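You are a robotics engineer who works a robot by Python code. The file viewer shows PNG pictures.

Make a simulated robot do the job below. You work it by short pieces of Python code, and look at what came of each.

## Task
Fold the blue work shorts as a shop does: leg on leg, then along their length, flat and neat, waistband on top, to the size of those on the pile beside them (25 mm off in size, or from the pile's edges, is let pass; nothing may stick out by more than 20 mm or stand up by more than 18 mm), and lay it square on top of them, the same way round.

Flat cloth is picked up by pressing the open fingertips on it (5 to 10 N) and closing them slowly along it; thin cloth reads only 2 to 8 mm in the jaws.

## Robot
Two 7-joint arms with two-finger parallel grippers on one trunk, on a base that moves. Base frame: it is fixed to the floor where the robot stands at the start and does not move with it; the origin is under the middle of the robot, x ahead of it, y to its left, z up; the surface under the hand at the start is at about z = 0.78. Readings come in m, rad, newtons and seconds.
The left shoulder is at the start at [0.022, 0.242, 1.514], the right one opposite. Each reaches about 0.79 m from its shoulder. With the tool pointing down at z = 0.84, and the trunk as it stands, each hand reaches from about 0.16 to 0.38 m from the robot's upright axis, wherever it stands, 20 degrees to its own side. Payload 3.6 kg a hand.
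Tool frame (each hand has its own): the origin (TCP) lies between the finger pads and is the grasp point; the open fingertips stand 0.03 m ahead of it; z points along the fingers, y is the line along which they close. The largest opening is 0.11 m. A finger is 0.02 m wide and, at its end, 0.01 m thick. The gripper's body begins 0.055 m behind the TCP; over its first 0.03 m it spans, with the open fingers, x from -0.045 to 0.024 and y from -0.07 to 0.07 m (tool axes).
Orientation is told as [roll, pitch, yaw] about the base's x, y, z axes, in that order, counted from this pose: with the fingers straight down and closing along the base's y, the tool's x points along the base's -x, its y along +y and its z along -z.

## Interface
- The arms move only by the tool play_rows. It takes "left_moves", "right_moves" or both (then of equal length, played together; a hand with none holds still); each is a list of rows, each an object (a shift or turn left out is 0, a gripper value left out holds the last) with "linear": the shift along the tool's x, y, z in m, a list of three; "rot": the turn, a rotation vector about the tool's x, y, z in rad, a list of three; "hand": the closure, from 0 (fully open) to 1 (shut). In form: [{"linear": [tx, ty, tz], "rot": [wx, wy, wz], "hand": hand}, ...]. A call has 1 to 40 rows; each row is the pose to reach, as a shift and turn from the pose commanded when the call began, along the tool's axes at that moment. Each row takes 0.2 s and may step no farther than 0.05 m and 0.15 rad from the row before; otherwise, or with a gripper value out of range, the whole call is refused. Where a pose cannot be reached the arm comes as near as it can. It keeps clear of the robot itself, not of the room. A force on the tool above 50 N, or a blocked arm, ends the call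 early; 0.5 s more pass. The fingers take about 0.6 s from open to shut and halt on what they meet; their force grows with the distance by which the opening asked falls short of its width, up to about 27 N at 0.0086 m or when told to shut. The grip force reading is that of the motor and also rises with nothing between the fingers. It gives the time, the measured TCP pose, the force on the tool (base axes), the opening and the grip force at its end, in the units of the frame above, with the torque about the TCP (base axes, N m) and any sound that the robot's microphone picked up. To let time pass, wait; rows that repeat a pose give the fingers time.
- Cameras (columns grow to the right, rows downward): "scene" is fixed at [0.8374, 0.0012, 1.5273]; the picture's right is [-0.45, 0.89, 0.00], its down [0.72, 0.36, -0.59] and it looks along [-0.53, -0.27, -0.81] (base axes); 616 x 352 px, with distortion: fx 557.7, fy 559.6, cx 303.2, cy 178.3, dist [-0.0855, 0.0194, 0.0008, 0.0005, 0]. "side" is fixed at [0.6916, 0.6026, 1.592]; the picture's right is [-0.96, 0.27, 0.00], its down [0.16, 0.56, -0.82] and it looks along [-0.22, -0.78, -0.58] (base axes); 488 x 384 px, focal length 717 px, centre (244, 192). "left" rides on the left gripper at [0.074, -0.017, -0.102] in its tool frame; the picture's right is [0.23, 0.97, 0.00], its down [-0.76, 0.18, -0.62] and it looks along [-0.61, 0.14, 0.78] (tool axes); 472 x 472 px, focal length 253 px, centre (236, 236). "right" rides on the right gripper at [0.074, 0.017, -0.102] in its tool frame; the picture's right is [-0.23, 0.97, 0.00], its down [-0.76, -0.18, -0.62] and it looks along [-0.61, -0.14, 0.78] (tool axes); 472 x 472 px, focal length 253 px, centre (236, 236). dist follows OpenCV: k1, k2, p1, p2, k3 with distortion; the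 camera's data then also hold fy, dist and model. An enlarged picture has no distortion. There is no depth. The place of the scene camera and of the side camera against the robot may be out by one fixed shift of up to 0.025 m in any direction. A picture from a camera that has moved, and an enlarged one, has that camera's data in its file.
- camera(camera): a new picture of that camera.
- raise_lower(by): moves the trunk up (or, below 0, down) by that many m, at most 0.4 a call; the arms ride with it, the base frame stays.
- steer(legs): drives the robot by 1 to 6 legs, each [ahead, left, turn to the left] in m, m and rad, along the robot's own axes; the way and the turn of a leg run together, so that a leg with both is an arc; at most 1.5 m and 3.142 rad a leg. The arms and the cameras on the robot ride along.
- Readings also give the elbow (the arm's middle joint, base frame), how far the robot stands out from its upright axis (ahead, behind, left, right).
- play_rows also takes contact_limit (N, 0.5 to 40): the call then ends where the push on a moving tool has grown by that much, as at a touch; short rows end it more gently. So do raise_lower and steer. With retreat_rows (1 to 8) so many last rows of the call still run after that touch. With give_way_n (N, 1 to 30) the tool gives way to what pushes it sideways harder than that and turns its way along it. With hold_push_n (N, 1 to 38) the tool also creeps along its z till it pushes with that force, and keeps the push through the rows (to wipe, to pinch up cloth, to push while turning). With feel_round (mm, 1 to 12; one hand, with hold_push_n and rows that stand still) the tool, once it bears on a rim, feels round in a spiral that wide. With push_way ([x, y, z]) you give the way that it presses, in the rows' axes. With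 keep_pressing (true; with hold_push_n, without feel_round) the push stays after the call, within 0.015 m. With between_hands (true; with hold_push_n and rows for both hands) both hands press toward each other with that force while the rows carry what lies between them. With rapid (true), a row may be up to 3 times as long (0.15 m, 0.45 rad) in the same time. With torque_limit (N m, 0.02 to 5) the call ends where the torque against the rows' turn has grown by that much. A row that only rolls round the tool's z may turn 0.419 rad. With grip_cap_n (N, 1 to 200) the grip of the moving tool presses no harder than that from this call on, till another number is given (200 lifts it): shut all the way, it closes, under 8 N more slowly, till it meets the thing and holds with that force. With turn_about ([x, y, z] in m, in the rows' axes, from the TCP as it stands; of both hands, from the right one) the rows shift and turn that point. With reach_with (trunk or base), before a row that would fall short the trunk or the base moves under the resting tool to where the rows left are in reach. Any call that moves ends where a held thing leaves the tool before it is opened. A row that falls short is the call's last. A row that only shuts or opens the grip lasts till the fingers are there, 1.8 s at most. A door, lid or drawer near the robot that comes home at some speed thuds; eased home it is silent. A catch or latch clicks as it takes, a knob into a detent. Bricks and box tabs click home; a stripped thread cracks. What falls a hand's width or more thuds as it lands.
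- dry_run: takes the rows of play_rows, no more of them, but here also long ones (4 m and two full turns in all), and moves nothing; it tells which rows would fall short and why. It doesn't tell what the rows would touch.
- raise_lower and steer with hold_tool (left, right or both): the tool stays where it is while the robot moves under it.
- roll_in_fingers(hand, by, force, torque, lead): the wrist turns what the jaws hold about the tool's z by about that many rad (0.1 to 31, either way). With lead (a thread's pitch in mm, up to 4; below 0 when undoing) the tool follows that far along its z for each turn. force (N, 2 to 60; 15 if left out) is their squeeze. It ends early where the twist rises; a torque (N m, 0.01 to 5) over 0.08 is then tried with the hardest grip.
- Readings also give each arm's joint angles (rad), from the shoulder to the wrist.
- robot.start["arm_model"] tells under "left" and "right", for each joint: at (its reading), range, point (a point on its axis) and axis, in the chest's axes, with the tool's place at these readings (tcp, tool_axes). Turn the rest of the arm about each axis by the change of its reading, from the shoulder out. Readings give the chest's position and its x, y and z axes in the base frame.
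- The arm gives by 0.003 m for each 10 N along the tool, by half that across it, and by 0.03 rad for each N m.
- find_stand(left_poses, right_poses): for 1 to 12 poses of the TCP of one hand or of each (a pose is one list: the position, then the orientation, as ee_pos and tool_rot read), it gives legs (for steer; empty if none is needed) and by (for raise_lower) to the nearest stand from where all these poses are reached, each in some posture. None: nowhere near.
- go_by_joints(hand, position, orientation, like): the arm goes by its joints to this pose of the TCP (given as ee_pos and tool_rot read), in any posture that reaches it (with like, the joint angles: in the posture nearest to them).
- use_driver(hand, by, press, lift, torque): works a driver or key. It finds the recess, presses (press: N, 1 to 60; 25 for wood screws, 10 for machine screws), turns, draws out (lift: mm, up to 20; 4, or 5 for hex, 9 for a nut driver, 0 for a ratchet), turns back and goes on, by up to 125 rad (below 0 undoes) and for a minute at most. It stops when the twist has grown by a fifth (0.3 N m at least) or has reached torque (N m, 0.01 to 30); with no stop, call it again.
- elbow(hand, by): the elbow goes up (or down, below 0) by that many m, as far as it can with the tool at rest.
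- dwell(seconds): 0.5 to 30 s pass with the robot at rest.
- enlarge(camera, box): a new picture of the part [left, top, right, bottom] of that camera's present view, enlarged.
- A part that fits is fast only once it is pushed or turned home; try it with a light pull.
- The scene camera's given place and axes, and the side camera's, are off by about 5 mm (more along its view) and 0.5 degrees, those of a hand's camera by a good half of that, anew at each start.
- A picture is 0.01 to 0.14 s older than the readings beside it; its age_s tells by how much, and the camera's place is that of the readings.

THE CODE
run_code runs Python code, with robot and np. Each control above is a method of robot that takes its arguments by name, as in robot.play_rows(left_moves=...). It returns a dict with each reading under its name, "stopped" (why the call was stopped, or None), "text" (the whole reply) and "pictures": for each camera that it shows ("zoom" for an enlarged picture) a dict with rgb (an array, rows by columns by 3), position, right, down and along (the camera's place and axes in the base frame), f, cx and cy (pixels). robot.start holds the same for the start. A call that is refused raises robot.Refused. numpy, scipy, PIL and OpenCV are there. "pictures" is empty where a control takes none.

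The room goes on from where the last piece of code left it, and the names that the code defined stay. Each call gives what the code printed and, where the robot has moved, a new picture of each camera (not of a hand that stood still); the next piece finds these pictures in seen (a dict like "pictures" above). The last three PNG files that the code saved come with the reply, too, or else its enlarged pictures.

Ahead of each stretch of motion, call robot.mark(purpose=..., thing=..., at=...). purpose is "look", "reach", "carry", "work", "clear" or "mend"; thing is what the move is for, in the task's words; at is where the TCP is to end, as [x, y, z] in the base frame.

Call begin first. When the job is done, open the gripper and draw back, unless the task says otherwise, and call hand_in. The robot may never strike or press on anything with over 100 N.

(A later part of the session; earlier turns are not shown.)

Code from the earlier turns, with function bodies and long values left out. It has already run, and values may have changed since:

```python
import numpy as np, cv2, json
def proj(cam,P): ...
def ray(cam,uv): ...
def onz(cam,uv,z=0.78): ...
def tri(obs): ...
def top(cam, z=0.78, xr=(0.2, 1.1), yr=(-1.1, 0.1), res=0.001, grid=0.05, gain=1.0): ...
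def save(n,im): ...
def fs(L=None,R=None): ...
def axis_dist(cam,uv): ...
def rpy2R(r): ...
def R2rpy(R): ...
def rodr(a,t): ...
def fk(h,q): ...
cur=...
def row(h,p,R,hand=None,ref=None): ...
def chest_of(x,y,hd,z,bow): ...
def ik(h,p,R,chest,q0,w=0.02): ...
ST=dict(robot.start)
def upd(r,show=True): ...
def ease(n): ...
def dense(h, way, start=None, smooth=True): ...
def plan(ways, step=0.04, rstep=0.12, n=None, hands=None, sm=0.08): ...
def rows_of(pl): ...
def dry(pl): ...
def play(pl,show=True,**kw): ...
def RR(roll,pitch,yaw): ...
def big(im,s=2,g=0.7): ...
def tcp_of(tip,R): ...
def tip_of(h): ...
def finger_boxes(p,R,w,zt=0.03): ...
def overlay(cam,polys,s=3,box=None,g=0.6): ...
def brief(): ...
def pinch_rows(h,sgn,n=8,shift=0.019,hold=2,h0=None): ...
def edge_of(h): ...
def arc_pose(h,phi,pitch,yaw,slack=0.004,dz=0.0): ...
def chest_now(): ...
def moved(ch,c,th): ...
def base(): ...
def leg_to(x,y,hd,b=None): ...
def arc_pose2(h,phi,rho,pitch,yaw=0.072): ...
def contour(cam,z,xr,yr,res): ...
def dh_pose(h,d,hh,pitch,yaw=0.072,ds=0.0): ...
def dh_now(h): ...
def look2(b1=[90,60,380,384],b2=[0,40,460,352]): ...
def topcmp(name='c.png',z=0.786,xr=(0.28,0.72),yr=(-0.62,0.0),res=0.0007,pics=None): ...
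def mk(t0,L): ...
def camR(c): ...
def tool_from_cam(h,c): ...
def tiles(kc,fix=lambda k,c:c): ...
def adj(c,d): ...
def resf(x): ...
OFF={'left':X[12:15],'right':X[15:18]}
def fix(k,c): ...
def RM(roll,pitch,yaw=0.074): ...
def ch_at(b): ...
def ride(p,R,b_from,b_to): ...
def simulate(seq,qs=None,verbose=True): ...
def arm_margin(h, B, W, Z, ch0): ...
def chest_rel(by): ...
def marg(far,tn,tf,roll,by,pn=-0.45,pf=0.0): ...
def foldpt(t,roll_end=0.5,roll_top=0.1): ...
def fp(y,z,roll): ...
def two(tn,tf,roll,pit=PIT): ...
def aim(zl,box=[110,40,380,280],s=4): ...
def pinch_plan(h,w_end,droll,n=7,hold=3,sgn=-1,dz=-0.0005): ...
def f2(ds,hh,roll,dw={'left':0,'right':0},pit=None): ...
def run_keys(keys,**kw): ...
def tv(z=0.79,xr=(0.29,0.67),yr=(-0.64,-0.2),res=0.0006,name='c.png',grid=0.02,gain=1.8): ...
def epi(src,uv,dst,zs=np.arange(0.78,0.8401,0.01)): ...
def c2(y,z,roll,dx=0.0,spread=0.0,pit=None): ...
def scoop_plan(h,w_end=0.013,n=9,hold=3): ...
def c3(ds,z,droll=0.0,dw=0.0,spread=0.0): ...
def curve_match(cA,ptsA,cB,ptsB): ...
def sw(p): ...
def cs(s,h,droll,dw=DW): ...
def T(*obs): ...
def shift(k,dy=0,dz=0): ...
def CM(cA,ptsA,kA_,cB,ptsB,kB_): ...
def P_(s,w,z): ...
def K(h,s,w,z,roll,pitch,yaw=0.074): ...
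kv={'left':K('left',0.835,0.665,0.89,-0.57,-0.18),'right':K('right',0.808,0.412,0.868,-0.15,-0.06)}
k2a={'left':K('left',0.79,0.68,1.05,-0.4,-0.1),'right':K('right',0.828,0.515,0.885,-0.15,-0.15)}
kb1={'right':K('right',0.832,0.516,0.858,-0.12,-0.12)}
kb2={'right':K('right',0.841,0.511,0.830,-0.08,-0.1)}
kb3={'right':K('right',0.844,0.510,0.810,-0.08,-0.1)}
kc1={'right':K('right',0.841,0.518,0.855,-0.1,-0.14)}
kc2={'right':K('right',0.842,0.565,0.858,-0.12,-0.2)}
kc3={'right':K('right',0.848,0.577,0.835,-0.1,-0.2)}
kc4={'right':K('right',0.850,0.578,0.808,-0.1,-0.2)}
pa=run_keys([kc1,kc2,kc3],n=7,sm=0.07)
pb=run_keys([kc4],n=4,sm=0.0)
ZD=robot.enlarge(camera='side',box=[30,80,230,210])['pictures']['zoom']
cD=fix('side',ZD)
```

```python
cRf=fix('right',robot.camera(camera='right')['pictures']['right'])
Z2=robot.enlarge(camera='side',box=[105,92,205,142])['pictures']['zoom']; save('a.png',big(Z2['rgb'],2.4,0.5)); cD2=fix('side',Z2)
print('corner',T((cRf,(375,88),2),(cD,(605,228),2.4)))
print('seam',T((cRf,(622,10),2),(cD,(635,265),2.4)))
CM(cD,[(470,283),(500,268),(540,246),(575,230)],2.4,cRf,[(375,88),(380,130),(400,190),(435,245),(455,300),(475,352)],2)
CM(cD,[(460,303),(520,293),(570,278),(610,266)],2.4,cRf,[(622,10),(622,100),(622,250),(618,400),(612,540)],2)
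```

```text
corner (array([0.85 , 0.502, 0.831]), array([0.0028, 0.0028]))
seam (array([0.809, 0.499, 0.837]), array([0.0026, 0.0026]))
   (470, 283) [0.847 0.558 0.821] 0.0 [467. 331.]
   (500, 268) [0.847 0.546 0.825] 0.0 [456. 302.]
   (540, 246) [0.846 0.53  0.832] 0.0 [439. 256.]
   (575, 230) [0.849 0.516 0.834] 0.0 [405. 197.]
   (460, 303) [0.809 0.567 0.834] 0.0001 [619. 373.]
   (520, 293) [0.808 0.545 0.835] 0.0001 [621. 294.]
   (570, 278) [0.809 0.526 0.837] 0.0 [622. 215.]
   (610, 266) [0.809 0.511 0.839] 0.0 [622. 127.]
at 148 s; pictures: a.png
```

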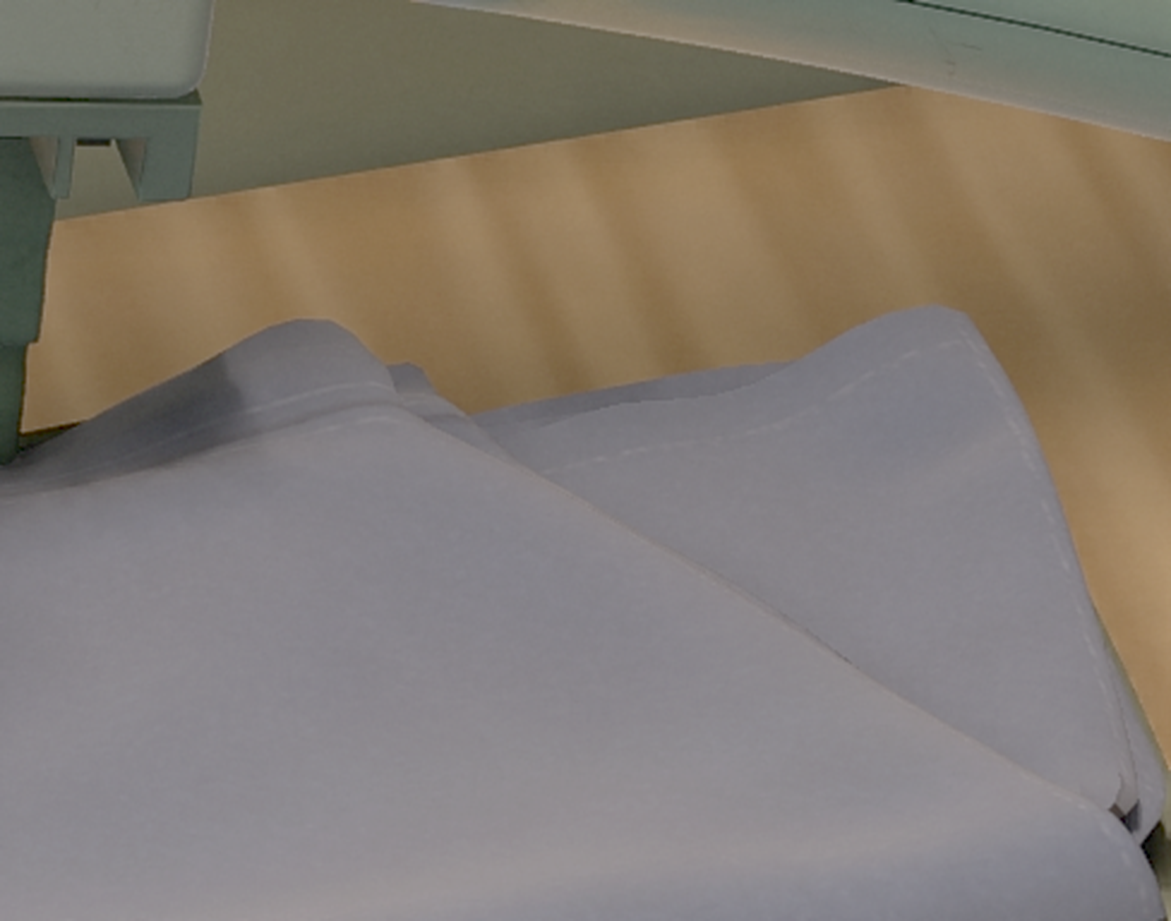

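```python
Zs=robot.enlarge(camera='scene',box=[0,120,140,285])['pictures']['zoom']; save('b.png',big(Zs['rgb'],2,0.4)); cs_=fix('scene',Zs)
Zd=robot.enlarge(camera='side',box=[55,135,215,200])['pictures']['zoom']; save('a.png',big(Zd['rgb'],2.4,0.45)); cd_=fix('side',Zd)
# plane sweep in the pile's frame
def rect(cam,z,ss,ws):
    S,W=np.meshgrid(ss,ws,indexing='ij')
    Pp=np.stack([(0.065*S+0.998*W)/1.000229,(-0.998*S+0.065*W)/1.000229,np.full_like(S,z)],-1)
    uv=proj(cam,Pp).astype(np.float32)
    return cv2.remap(np.ascontiguousarray(cam['rgb']).astype(np.float32),uv[...,0],uv[...,1],cv2.INTER_LINEAR)
ss=np.arange(0.57,0.74,0.0005)
import PIL.Image, PIL.ImageDraw
for w in (0.46,0.52,0.58,0.63):
    ws=np.arange(w-0.004,w+0.004,0.0005)
    out=[]
    for cam in (cd_,cs_):
        im=rect(cam,0.81,ss,ws).mean(1); bl=(im[:,2]-0.5*(im[:,1]+im[:,0]))/(im.sum(1)+1)
        rg=(im[:,2]-im[:,1])/(im.sum(1)+1)
        i=np.argmax(np.gradient(cv2.GaussianBlur(rg[:,None],(0,0),1.5)[:,0])[40:160])+40
        cp=sw(cam['position']); out.append((round(ss[i],4),round(np.degrees(np.arctan2(cp[2]-0.81,ss[i]-cp[0])),1)))
    print(w,out)
```

```text
0.46 [(np.float64(0.623), np.float64(34.0)), (np.float64(0.6185), np.float64(52.4))]
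0.52 [(np.float64(0.6195), np.float64(34.0)), (np.float64(0.617), np.float64(52.5))]
0.58 [(np.float64(0.622), np.float64(34.0)), (np.float64(0.6175), np.float64(52.4))]
0.63 [(np.float64(0.627), np.float64(33.9)), (np.float64(0.6215), np.float64(52.2))]
at 148 s; pictures: b.png, a.png
```

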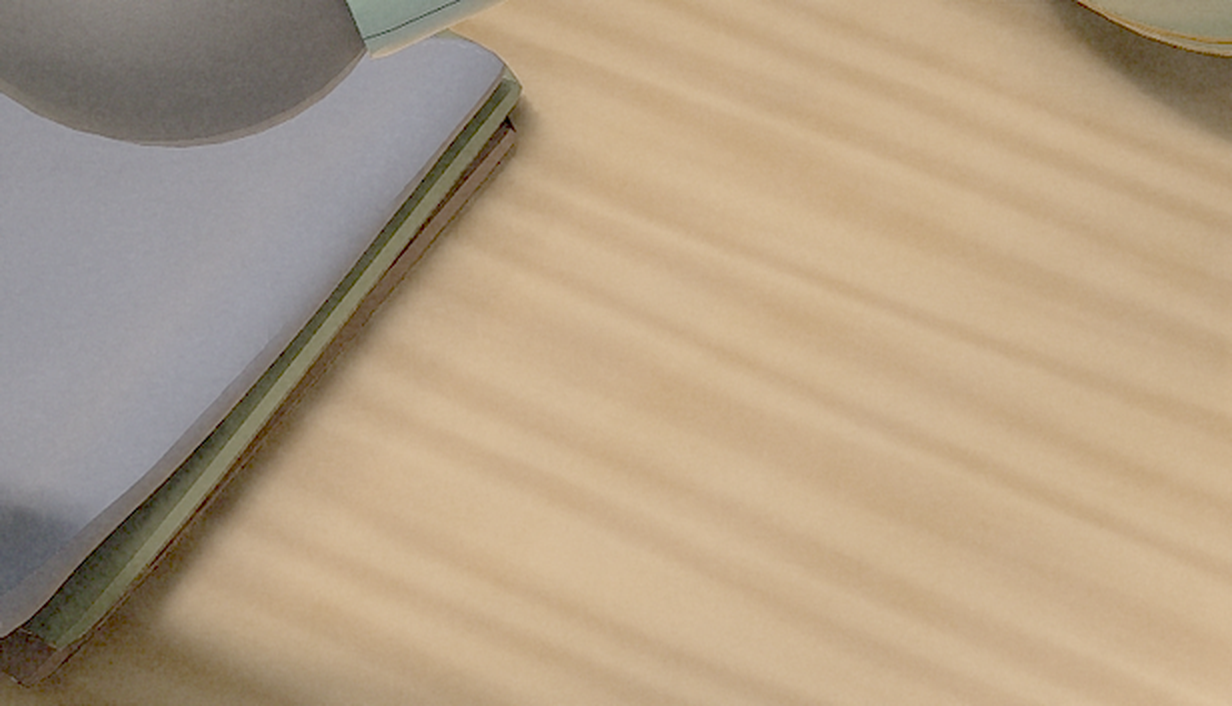

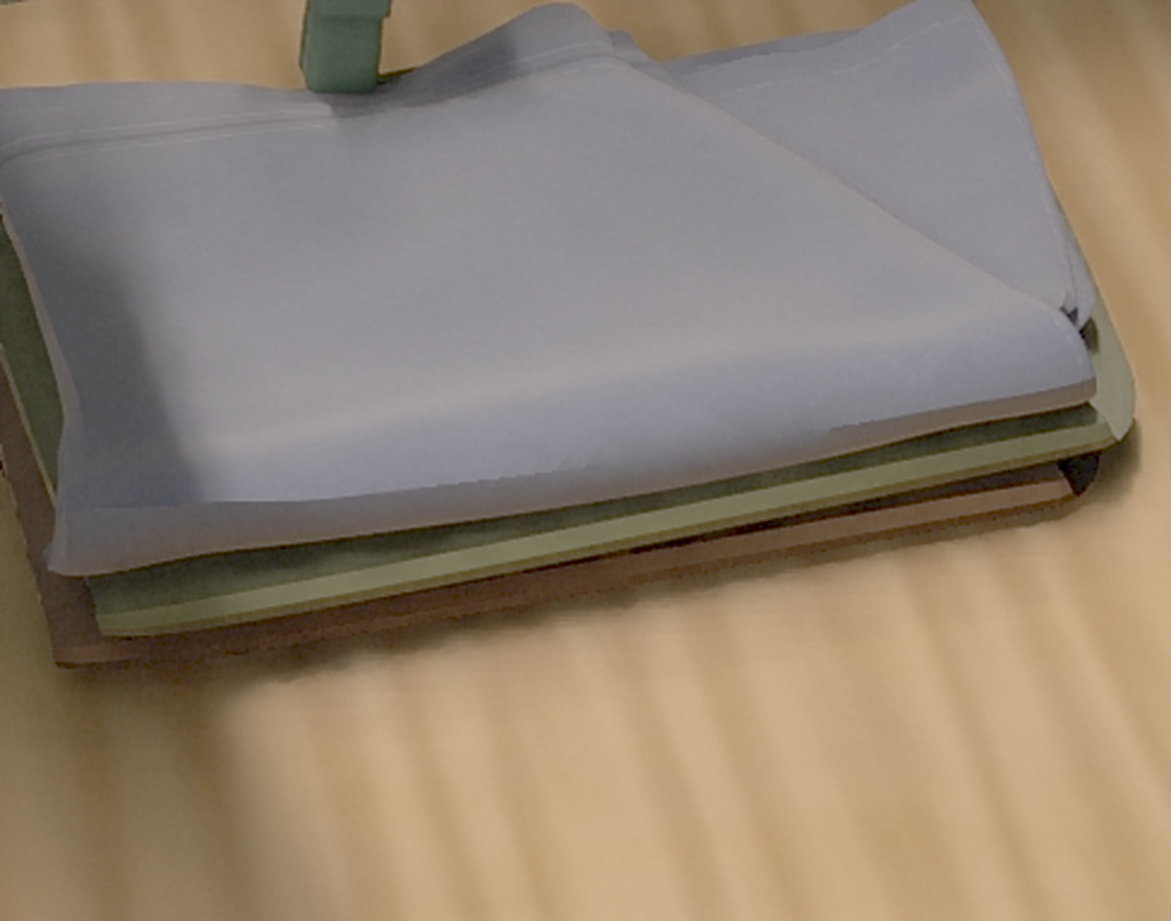

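```python
kd1={'right':K('right',0.845,0.572,0.856,-0.11,-0.22)}
kd2={'right':K('right',0.74,0.555,0.868,-0.15,-0.22)}
kd3={'right':K('right',0.635,0.55,0.868,-0.1,-0.15)}
kd4={'right':K('right',0.622,0.55,0.842,-0.06,-0.12)}
kd5={'right':K('right',0.619,0.55,0.812,-0.06,-0.12)}
b=np.r_[base(),-0.345]
simulate([('now',b,{'right':cur['right']}),('1',b,kd1),('2',b,kd2),('3',b,kd3),('4',b,kd4),('5',b,kd5)]);
pa=run_keys([kd1,kd2,kd3,kd4],n=12,sm=0.06); d=dry(pa); print(d)
if d.startswith('every row'):
    robot.mark(purpose='work',thing='blue work shorts (press the fold flat)',at=[float(v) for v in kd5['right'][0].round(3)])
    play(pa,show=False)
    if ST['stopped'] is None:
        play(run_keys([kd5],n=4,sm=0.0),show=False,contact_limit=9)
    brief()
    print([sw(tip_of(h)+OFF[h]).round(4) for h in['left','right']])
    ZD=robot.enlarge(camera='side',box=[30,80,230,210])['pictures']['zoom']; cD=fix('side',ZD); save('a.png',big(ZD['rgb'],2.4,0.5))
    c=robot.camera(camera='right')['pictures']['right']; save('right_now.png',big(c['rgb'],2,0.5))
```

```text
now   right err 0.0000 dist 0.553 elbow [ 0.3  -0.79  1.04] ymin -0.79 zmin 1.04 wrist(chest) [ 0.54 -0.07 -0.05] q [ 1.26  0.11 -1.1   1.01  1.38 -1.73  0.55]
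1     right err 0.0000 dist 0.535 elbow [ 0.29 -0.81  1.04] ymin -0.81 zmin 1.04 wrist(chest) [ 0.53 -0.07 -0.02] q [ 1.28  0.17 -1.09  1.15  1.44 -1.82  0.65]
2     right err 0.0000 dist 0.484 elbow [ 0.29 -0.79  1.03] ymin -0.81 zmin 1.03 wrist(chest) [ 0.44  0.   -0.02] q [ 1.25  0.13 -1.2   1.47  1.49 -2.03  1.08]
3     right err 0.0000 dist 0.485 elbow [ 0.33 -0.75  1.03] ymin -0.79 zmin 1.03 wrist(chest) [ 0.38  0.08 -0.03] q [ 1.26 -0.06 -1.3   1.47  1.63 -2.15  1.36]
4     right err 0.0001 dist 0.496 elbow [ 0.33 -0.74  1.02] ymin -0.75 zmin 1.02 wrist(chest) [ 0.39  0.09 -0.05] q [ 1.21 -0.08 -1.3   1.4   1.59 -2.09  1.31]
5     right err 0.0001 dist 0.504 elbow [ 0.32 -0.73  1.01] ymin -0.73 zmin 1.01 wrist(chest) [ 0.39  0.09 -0.08] q [ 1.16 -0.09 -1.32  1.36  1.49 -2.01  1.25]
every row is in reach
left tip [ 0.7274 -0.7458  1.0519] rot [-0.407, -0.097, 0.119] F [0.3, -0.6, -0.6] w 0.0 gf 20.9 elbow [0.65, -0.387, 1.174]
right tip [ 0.5893 -0.5809  0.8261] rot [-0.061, -0.122, 0.077] F [-0.2, 0.2, 1.0] w 0.0 gf 19.5 elbow [0.3251, -0.7339, 1.0149]
t 152.1 stopped stopped in row 4 (right hand): the force on the tool changed by as much as was asked; the commanded pose now lies on the row's line, as far along as the tool got base [0.1691, -0.3725, -0.665]
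[array([0.7892, 0.6783, 1.0495]), array([0.6199, 0.5492, 0.8275])]
at 152 s; pictures: scene, right, side, a.png, right_now.png
```

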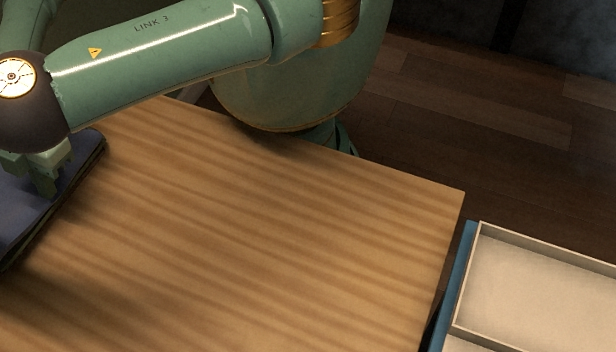

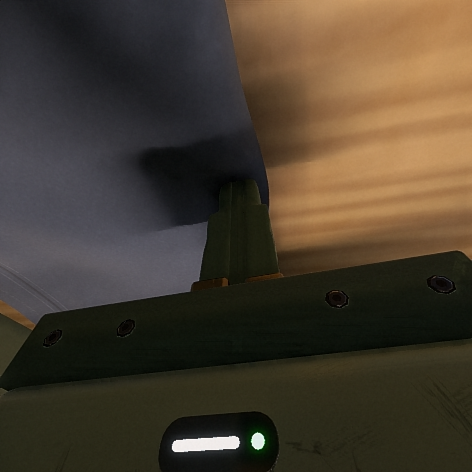

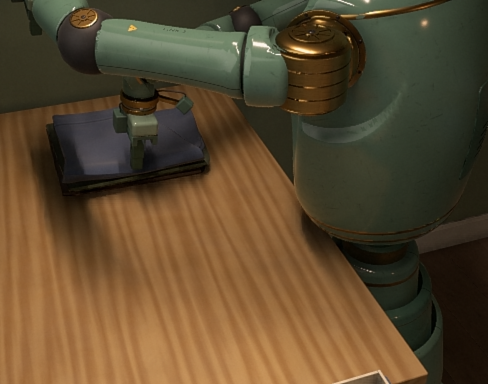

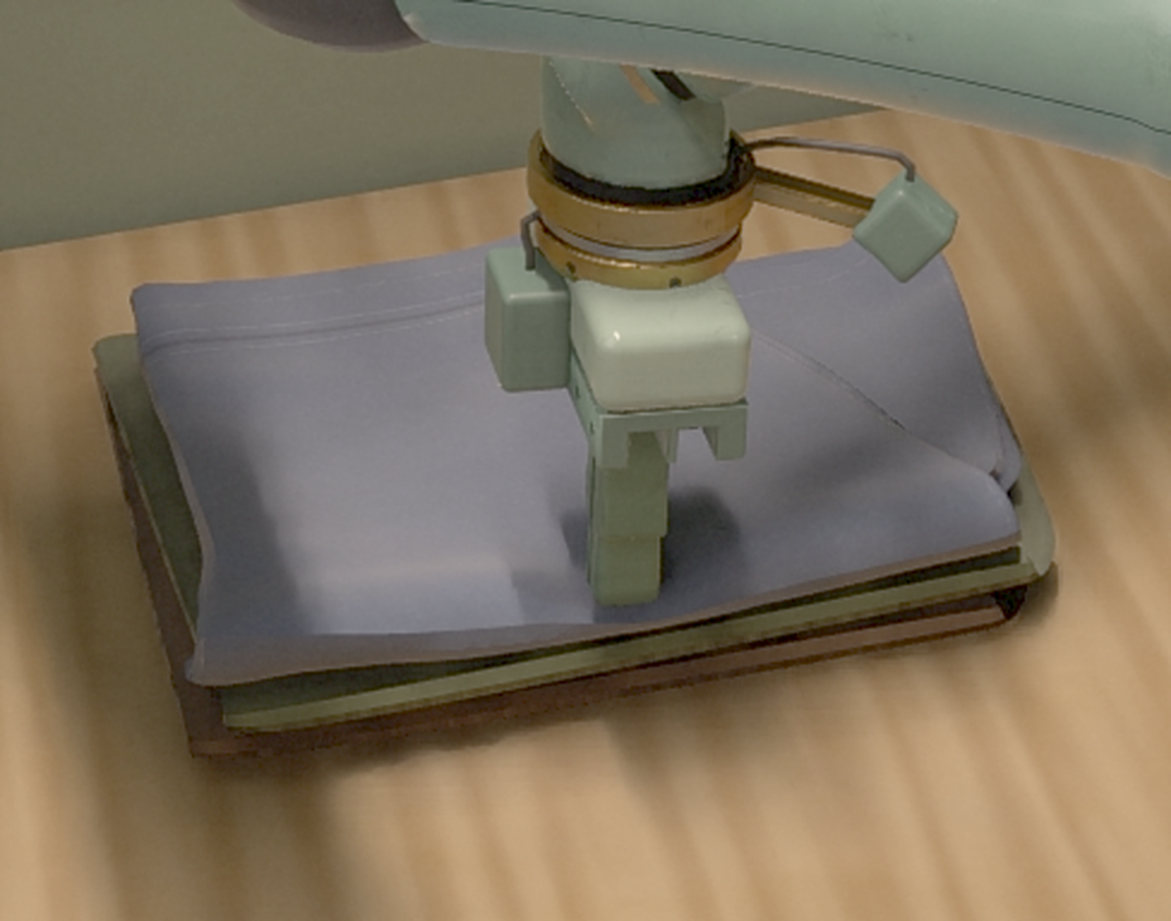

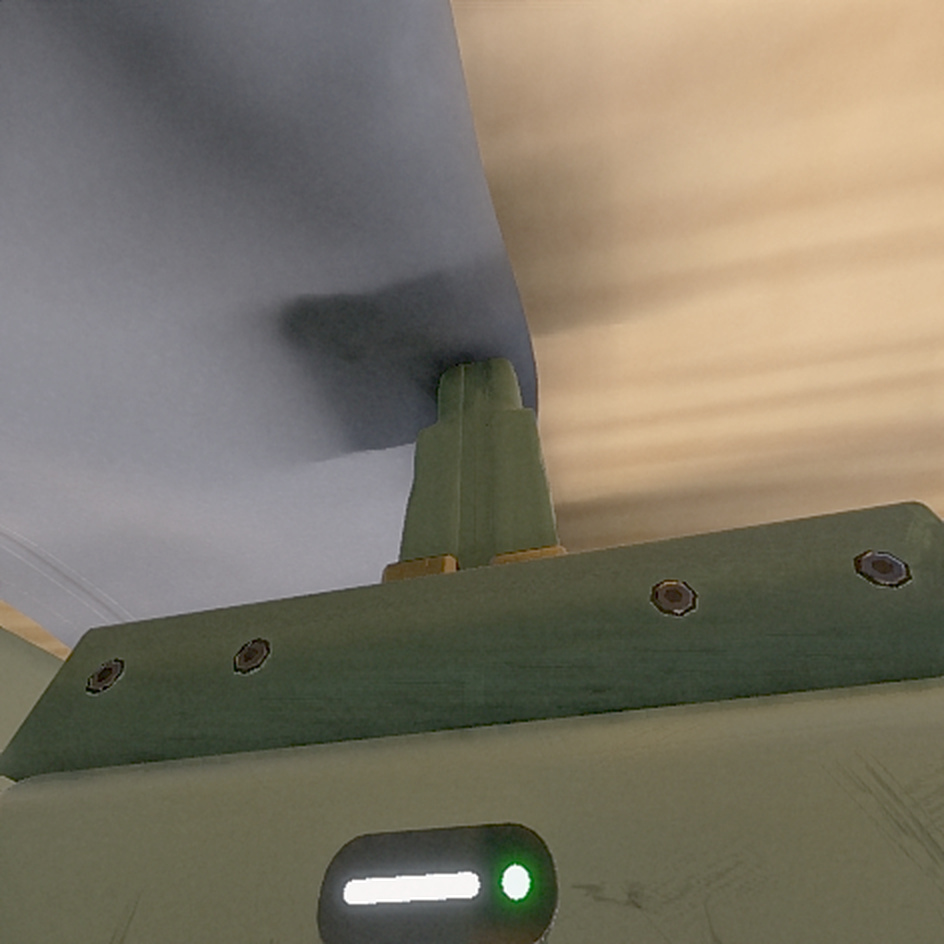

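```python
ke1={'right':K('right',0.621,0.545,0.858,-0.06,-0.12)}
ke2={'right':K('right',0.626,0.475,0.862,-0.06,-0.08)}
ke3={'right':K('right',0.624,0.462,0.842,-0.06,-0.05)}
ke4={'right':K('right',0.622,0.461,0.812,-0.06,-0.05)}
pa=run_keys([ke1,ke2,ke3],n=7,sm=0.07); d=dry(pa); print(d)
if d.startswith('every row'):
    robot.mark(purpose='work',thing='blue work shorts (press the fold flat)',at=[float(v) for v in ke4['right'][0].round(3)])
    play(pa,show=False)
    if ST['stopped'] is None:
        play(run_keys([ke4],n=4,sm=0.0),show=False,contact_limit=9)
    brief()
    print([sw(tip_of(h)+OFF[h]).round(4) for h in['left','right']])
    ZD=robot.enlarge(camera='side',box=[30,80,230,210])['pictures']['zoom']; cD=fix('side',ZD); save('a.png',big(ZD['rgb'],2.4,0.5))
    c=robot.camera(camera='right')['pictures']['right']; save('right_now.png',big(c['rgb'],2,0.5))
    Zs=robot.enlarge(camera='scene',box=[0,120,140,285])['pictures']['zoom']; save('b.png',big(Zs['rgb'],2,0.4)); cs_=fix('scene',Zs)
```

```text
every row is in reach
left tip [ 0.7274 -0.7458  1.0518] rot [-0.407, -0.097, 0.119] F [0.2, -0.7, -0.7] w 0.0 gf 21.3 elbow [0.649, -0.387, 1.175]
right tip [ 0.5019 -0.5893  0.8214] rot [-0.063, -0.051, 0.082] F [0.7, 0.2, 4.1] w 0.0 gf 20.0 elbow [0.2889, -0.782, 1.008]
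t 155.8 stopped stopped in row 4 (right hand): the force on the tool changed by as much as was asked; the commanded pose now lies on the row's line, as far along as the tool got base [0.1691, -0.3725, -0.665]
[array([0.7892, 0.6783, 1.0494]), array([0.6225, 0.4614, 0.8228])]
at 156 s; pictures: scene, right, side, a.png, right_now.png, b.png
```

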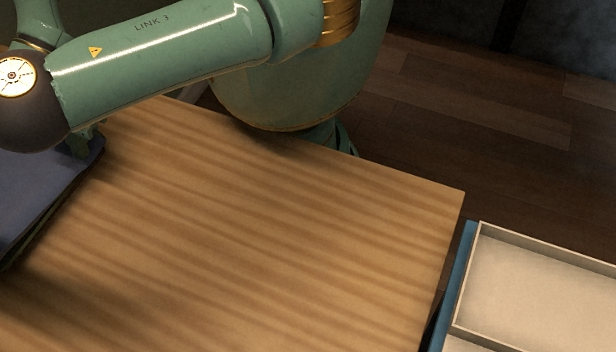

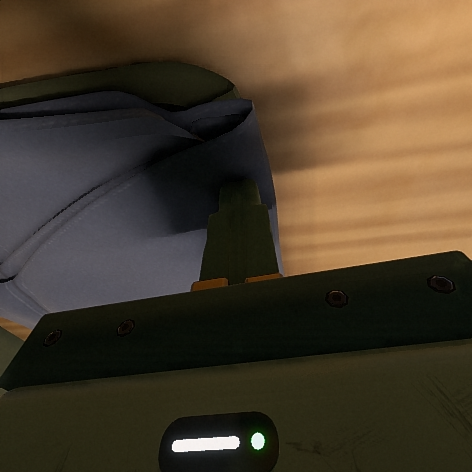

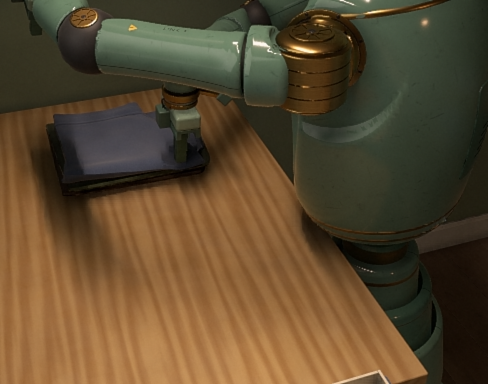

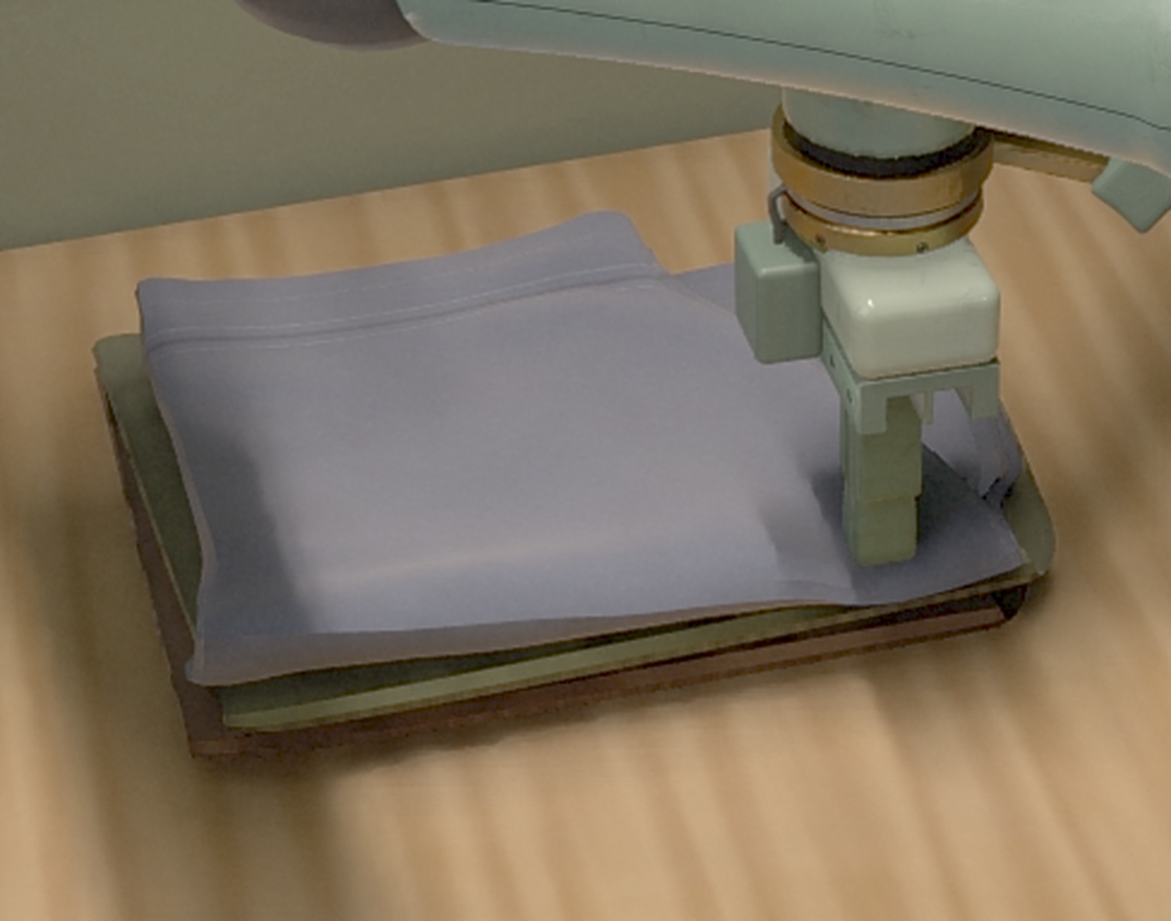

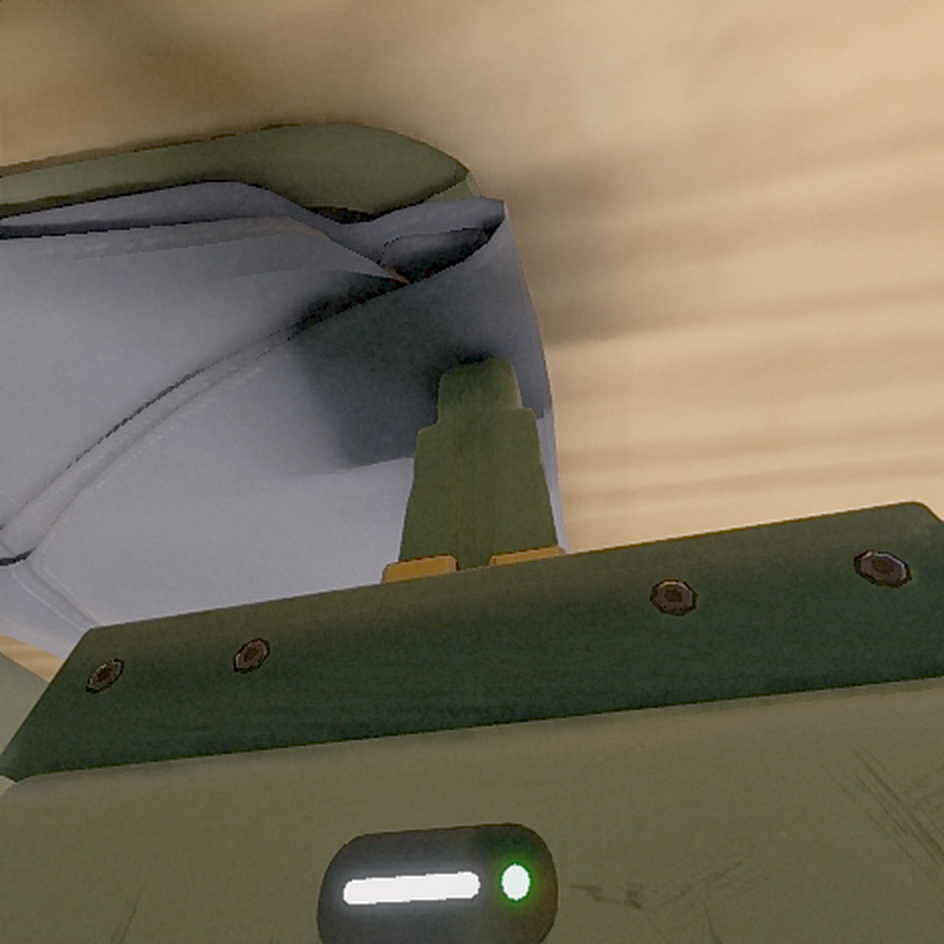

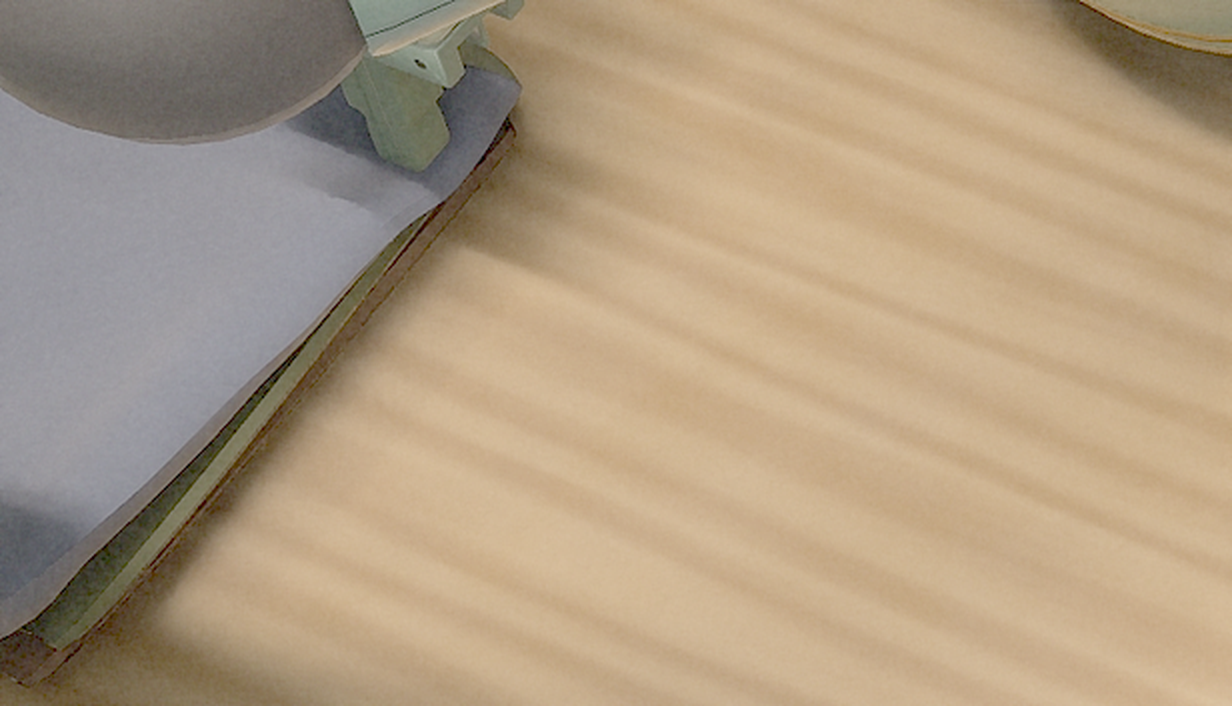

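```python
ZL=robot.enlarge(camera='left',box=[220,0,472,252])['pictures']['zoom']; cL=fix('left',ZL); save('c.png',big(ZL['rgb'],2.2,0.5))
Z2=robot.enlarge(camera='side',box=[40,92,160,172])['pictures']['zoom']; save('a.png',big(Z2['rgb'],2.4,0.5)); cD2=fix('side',Z2)
```

```text
at 156 s; pictures: c.png, a.png
```

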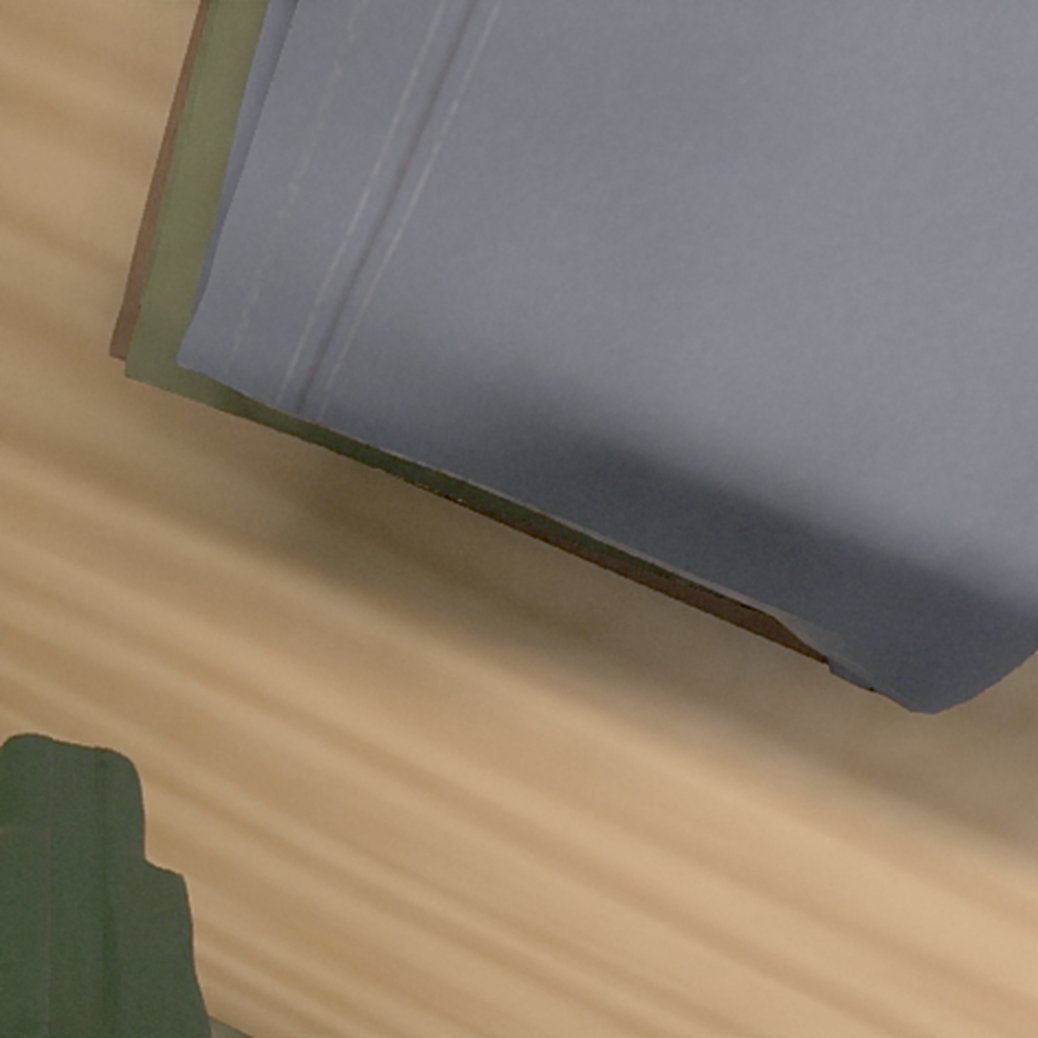

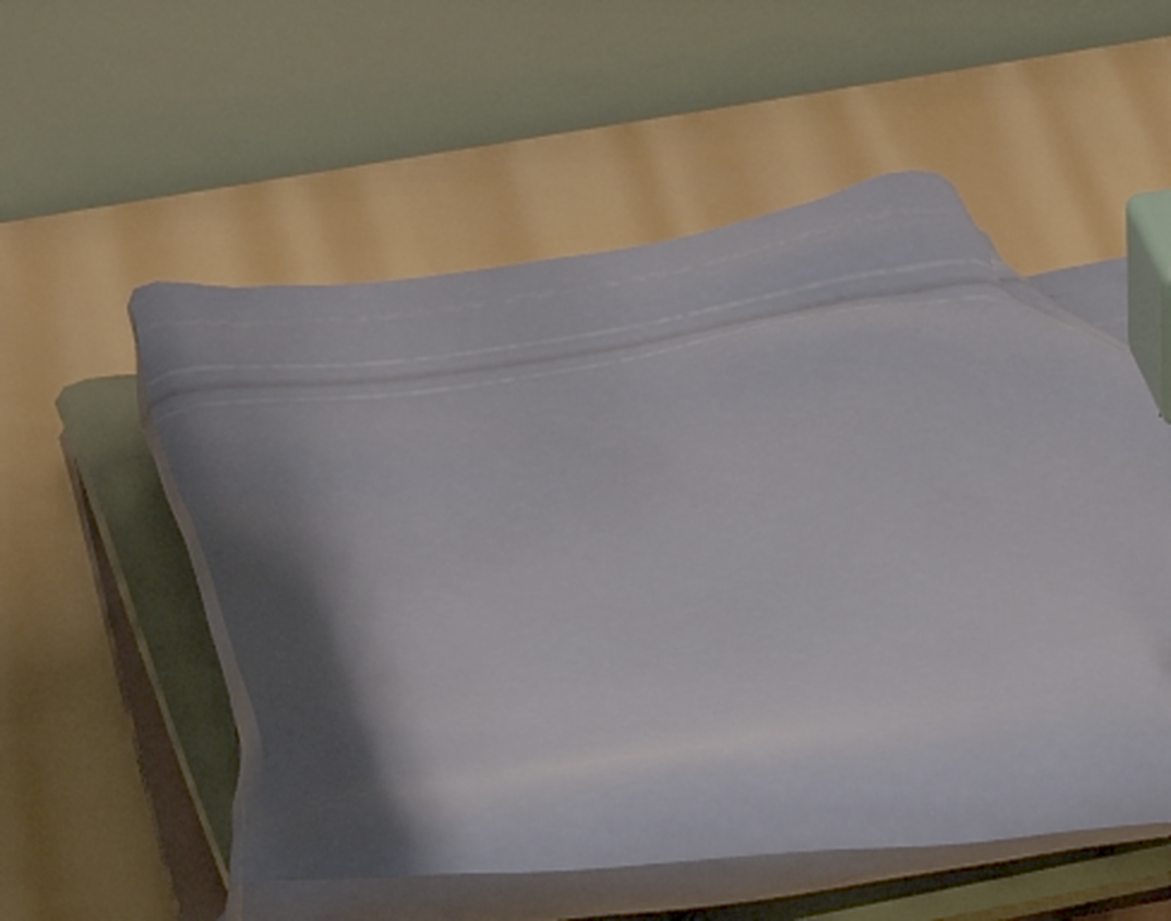

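```python
cRf=fix('right',robot.camera(camera='right')['pictures']['right'])
print('far corner',T((cL,(178,360),2.2),(cD2,(131,298),2.4)))
print('olive corner',T((cL,(125,376),2.2),(cD2,(57,400),2.4)))
print('edge');CM(cD2,[(160,283),(250,288),(350,283),(450,272),(550,260)],2.4,cL,[(178,360),(195,310),(215,240),(240,160),(270,70),(297,0)],2.2)
print('seam');CM(cD2,[(190,387),(280,384),(380,380),(480,368),(560,356)],2.4,cL,[(300,415),(330,340),(370,250),(420,125),(475,0)],2.2)
print('near seam',T((cRf,(28,558),2),(cD2,(1000,278),2.4)))
print('near corner (w,z for s)',[sw(onz(cD2,np.array((925,172))/2.4,z)).round(3).tolist() for z in(0.83,0.835,0.84,0.845)])
```

```text
far corner (array([0.854, 0.673, 0.836]), array([0.0033, 0.0033]))
olive corner (array([0.88 , 0.692, 0.799]), array([0.0031, 0.0031]))
edge
   (160, 283) [0.852 0.669 0.841] 0.0006 [178. 360.]
   (250, 288) [0.852 0.651 0.836] 0.0 [201. 288.]
   (350, 283) [0.853 0.63  0.833] 0.0 [229. 195.]
   (450, 272) [0.852 0.608 0.832] 0.0 [262.  94.]
   (550, 260) [0.85  0.588 0.832] 0.0017 [297.   0.]
seam
   (190, 387) [0.813 0.669 0.836] 0.0 [303. 408.]
   (280, 384) [0.813 0.65  0.833] 0.0 [333. 334.]
   (380, 380) [0.812 0.629 0.831] 0.0001 [371. 247.]
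   (480, 368) [0.811 0.608 0.83 ] 0.0001 [411. 148.]
   (560, 356) [0.81  0.591 0.83 ] 0.0 [448.  61.]
near seam (array([0.804, 0.495, 0.836]), array([0.0004, 0.0004]))
near corner (w,z for s) [[0.866, 0.498, 0.83], [0.857, 0.5, 0.835], [0.848, 0.501, 0.84], [0.839, 0.503, 0.845]]
at 156 s; pictures: none, as the robot has not moved
```

```python
A0=Z2['rgb'].astype(float)
upd(robot.dwell(seconds=5),show=False); brief()
Z2b=robot.enlarge(camera='side',box=[40,92,160,172])['pictures']['zoom']
def edge_profile(img,cols,r0,r1):
    f=img.astype(float); m=(f[...,2]-f[...,0])/(f.sum(2)+1); m=cv2.GaussianBlur(m,(0,0),1.0); out=[]
    for c in cols:
        v=m[r0:r1,c-1:c+2].mean(1); g=np.gradient(v); i=int(np.argmax(g)); 
        out.append(r0+i+0.5*(g[i-1]-g[i+1])/(g[i-1]-2*g[i]+g[i+1]))
    return np.array(out)
cols=[66,104,146,190,230,270,310,350,380]
def EP(img): return np.array([edge_profile(img,[c],int(y/2.4)-14,int(y/2.4)+22)[0] for c,y in zip(cols,[283,288,283,272,260,245,222,188,172])])
print(EP(A0).round(1)); print(EP(Z2b['rgb']).round(1))
```

```text
left tip [ 0.7276 -0.7459  1.0518] rot [-0.407, -0.097, 0.119] F [0.5, -0.8, -0.7] w 0.0 gf 20.9 elbow [0.649, -0.387, 1.175]
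right tip [ 0.502  -0.5894  0.8213] rot [-0.063, -0.051, 0.082] F [0.4, 0.5, 4.3] w 0.0 gf 20.1 elbow [0.2889, -0.782, 1.008]
t 160.8 stopped None base [0.1691, -0.3725, -0.665]
[117.2 119.2 117.8 113.3 107.4 101.2  91.2  78.9  70.6]
[117.3 119.  117.6 113.2 107.2 101.2  91.2  78.6  70.5]
at 161 s; pictures: scene, side, 460_zoom.png
```

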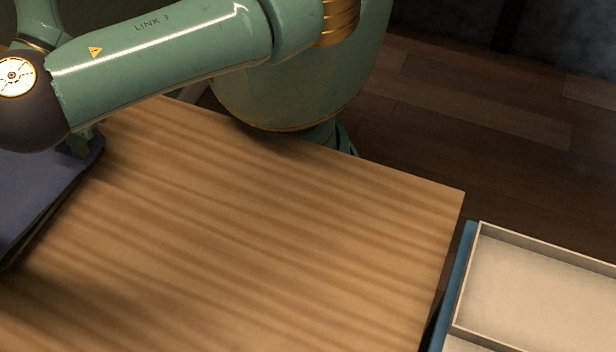

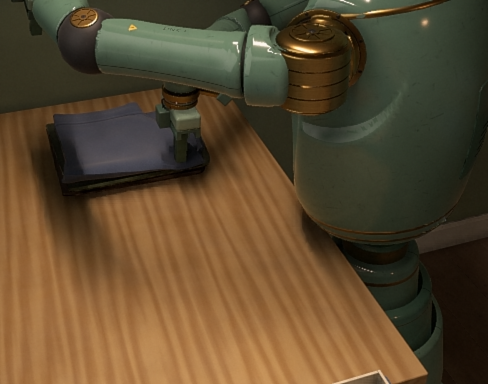

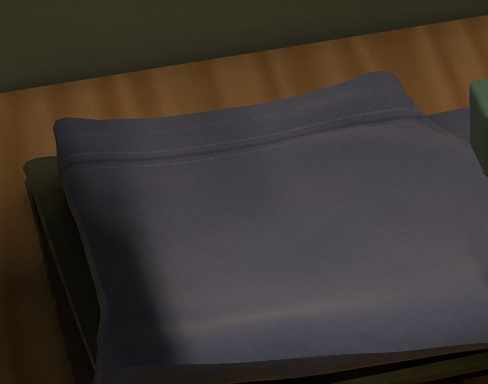

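```python
kf1={'left':K('left',0.75,0.675,1.01,-0.35,-0.1),'right':K('right',0.628,0.462,0.862,-0.06,-0.06)}
kf2={'left':K('left',0.66,0.655,0.92,-0.2,-0.08),'right':K('right',0.74,0.48,0.872,-0.08,-0.08)}
kf3={'left':K('left',0.628,0.645,0.862,-0.1,-0.06),'right':K('right',0.836,0.504,0.862,-0.08,-0.08)}
kf4={'left':K('left',0.624,0.644,0.829,-0.08,-0.05),'right':K('right',0.845,0.503,0.829,-0.06,-0.06)}
b=np.r_[base(),-0.345]
simulate([('now',b,cur),('1',b,kf1),('2',b,kf2),('3',b,kf3),('4',b,kf4)]);
pa=run_keys([kf1,kf2,kf3,kf4],n=15,sm=0.05); d=dry(pa); print(d)
for (p,R,_),(q,Q,_) in zip(pa['left'],pa['right']):
    print(sw(p+0.03*R[:,2]+OFF['left']).round(3),sw(q+0.03*Q[:,2]+OFF['right']).round(3))
```

```text
now   left  err 0.0000 dist 0.543 elbow [ 0.65 -0.39  1.17] ymin -0.39 zmin 1.17 wrist(chest) [0.52 0.1  0.17] q [ 1.72  0.23 -1.23  1.09  1.83 -1.76  2.13]
now   right err 0.0000 dist 0.430 elbow [ 0.29 -0.78  1.01] ymin -0.78 zmin 1.01 wrist(chest) [ 0.34  0.04 -0.08] q [ 1.18  0.11 -1.41  1.75  1.71 -2.17  1.55]
1     left  err 0.0000 dist 0.514 elbow [ 0.67 -0.35  1.15] ymin -0.38 zmin 1.15 wrist(chest) [0.5  0.12 0.13] q [ 1.65  0.35 -1.27  1.29  1.84 -1.77  2.21]
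1     right err 0.0001 dist 0.419 elbow [ 0.3  -0.79  1.04] ymin -0.79 zmin 1.01 wrist(chest) [ 0.33  0.03 -0.04] q [ 1.27  0.13 -1.4   1.8   1.85 -2.22  1.62]
2     left  err 0.0000 dist 0.457 elbow [ 0.68 -0.29  1.11] ymin -0.34 zmin 1.11 wrist(chest) [0.47 0.15 0.04] q [ 1.52  0.56 -1.36  1.62  1.83 -1.8   2.33]
2     right err 0.0000 dist 0.443 elbow [ 0.26 -0.83  1.04] ymin -0.83 zmin 1.04 wrist(chest) [ 0.41 -0.04 -0.02] q [ 1.26  0.28 -1.24  1.69  1.8  -2.2   1.29]
3     left  err 0.0000 dist 0.452 elbow [ 0.68 -0.28  1.09] ymin -0.29 zmin 1.09 wrist(chest) [ 0.46  0.16 -0.01] q [ 1.43  0.59 -1.42  1.64  1.8  -1.79  2.34]
3     right err 0.0000 dist 0.498 elbow [ 0.26 -0.83  1.04] ymin -0.83 zmin 1.04 wrist(chest) [ 0.5  -0.09 -0.01] q [ 1.24  0.3  -1.1   1.39  1.67 -2.11  0.9 ]
4     left  err 0.0001 dist 0.460 elbow [ 0.67 -0.28  1.07] ymin -0.28 zmin 1.07 wrist(chest) [ 0.47  0.16 -0.05] q [ 1.37  0.57 -1.43  1.6   1.74 -1.74  2.29]
4     right err 0.0000 dist 0.513 elbow [ 0.26 -0.83  1.02] ymin -0.83 zmin 1.02 wrist(chest) [ 0.51 -0.1  -0.04] q [ 1.2   0.28 -1.09  1.3   1.6  -2.03  0.78]
every row is in reach
[0.782 0.678 1.042] [0.624 0.462 0.83 ]
[0.772 0.677 1.032] [0.625 0.462 0.84 ]
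[0.759 0.676 1.019] [0.627 0.462 0.852]
[0.744 0.674 1.004] [0.637 0.463 0.862]
[0.726 0.67  0.986] [0.658 0.467 0.865]
[0.707 0.665 0.967] [0.682 0.471 0.867]
[0.687 0.661 0.947] [0.707 0.475 0.869]
[0.667 0.656 0.926] [0.733 0.479 0.871]
[0.654 0.653 0.908] [0.759 0.485 0.87 ]
[0.645 0.65  0.893] [0.785 0.491 0.867]
[0.637 0.648 0.879] [0.808 0.497 0.865]
[0.631 0.646 0.865] [0.828 0.502 0.861]
[0.627 0.645 0.851] [0.838 0.504 0.851]
[0.625 0.644 0.838] [0.843 0.503 0.838]
[0.624 0.644 0.829] [0.845 0.503 0.829]
at 161 s; pictures: scene, side
```

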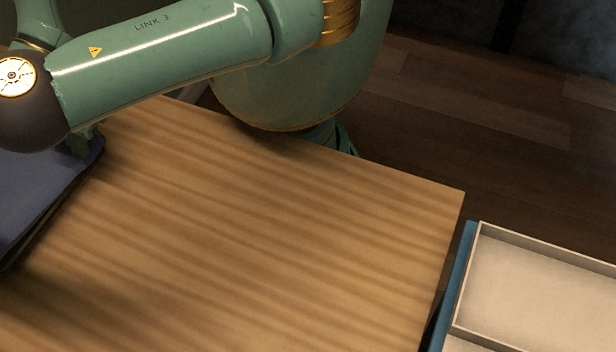

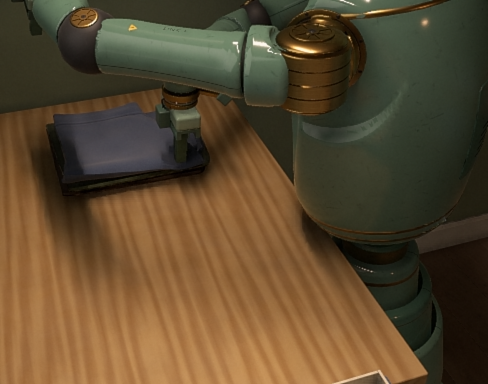

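```python
robot.mark(purpose='work',thing='blue work shorts (press fold and waistband flat)',at=[float(v) for v in kf4['left'][0].round(3)])
play(pa,show=False); brief()
if ST['stopped'] is None:
    st=[{'linear':[0,0,0],'rot':[0,0,0]}]*4
    upd(robot.play_rows(left_moves=st,right_moves=st,hold_push_n=7),show=False); brief()
print([sw(tip_of(h)+OFF[h]).round(4) for h in['left','right']])
for k in ['left','right']:
    c=robot.camera(camera=k)['pictures'][k]; save(k+'_now.png',big(c['rgb'],2,0.5))
ZD=robot.enlarge(camera='side',box=[30,80,230,210])['pictures']['zoom']; cD=fix('side',ZD); save('a.png',big(ZD['rgb'],2.4,0.5))
```

```text
left tip [ 0.6829 -0.5829  0.8318] rot [-0.082, -0.052, 0.079] F [0.2, -0.1, 0.2] w 0.0 gf 20.8 elbow [0.673, -0.277, 1.076]
right tip [ 0.5558 -0.8093  0.8255] rot [-0.054, -0.058, 0.07] F [-0.3, 0.1, 0.7] w 0.0 gf 20.0 elbow [0.2553, -0.828, 1.024]
t 164.2 stopped None base [0.1691, -0.3725, -0.665]
left tip [ 0.6829 -0.5836  0.824 ] rot [-0.082, -0.051, 0.081] F [-0.7, 0.4, 3.0] w 0.0 gf 21.4 elbow [0.6711, -0.2788, 1.072]
right tip [ 0.5562 -0.809   0.8206] rot [-0.054, -0.061, 0.07] F [-1.0, -0.1, 6.0] w 0.0 gf 20.1 elbow [0.255, -0.8261, 1.0219]
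t 165.3 stopped None base [0.1691, -0.3725, -0.665]
[array([0.6245, 0.6445, 0.8217]), array([0.8453, 0.5014, 0.822 ])]
at 165 s; pictures: scene, right, left, side, left_now.png, right_now.png, a.png
```

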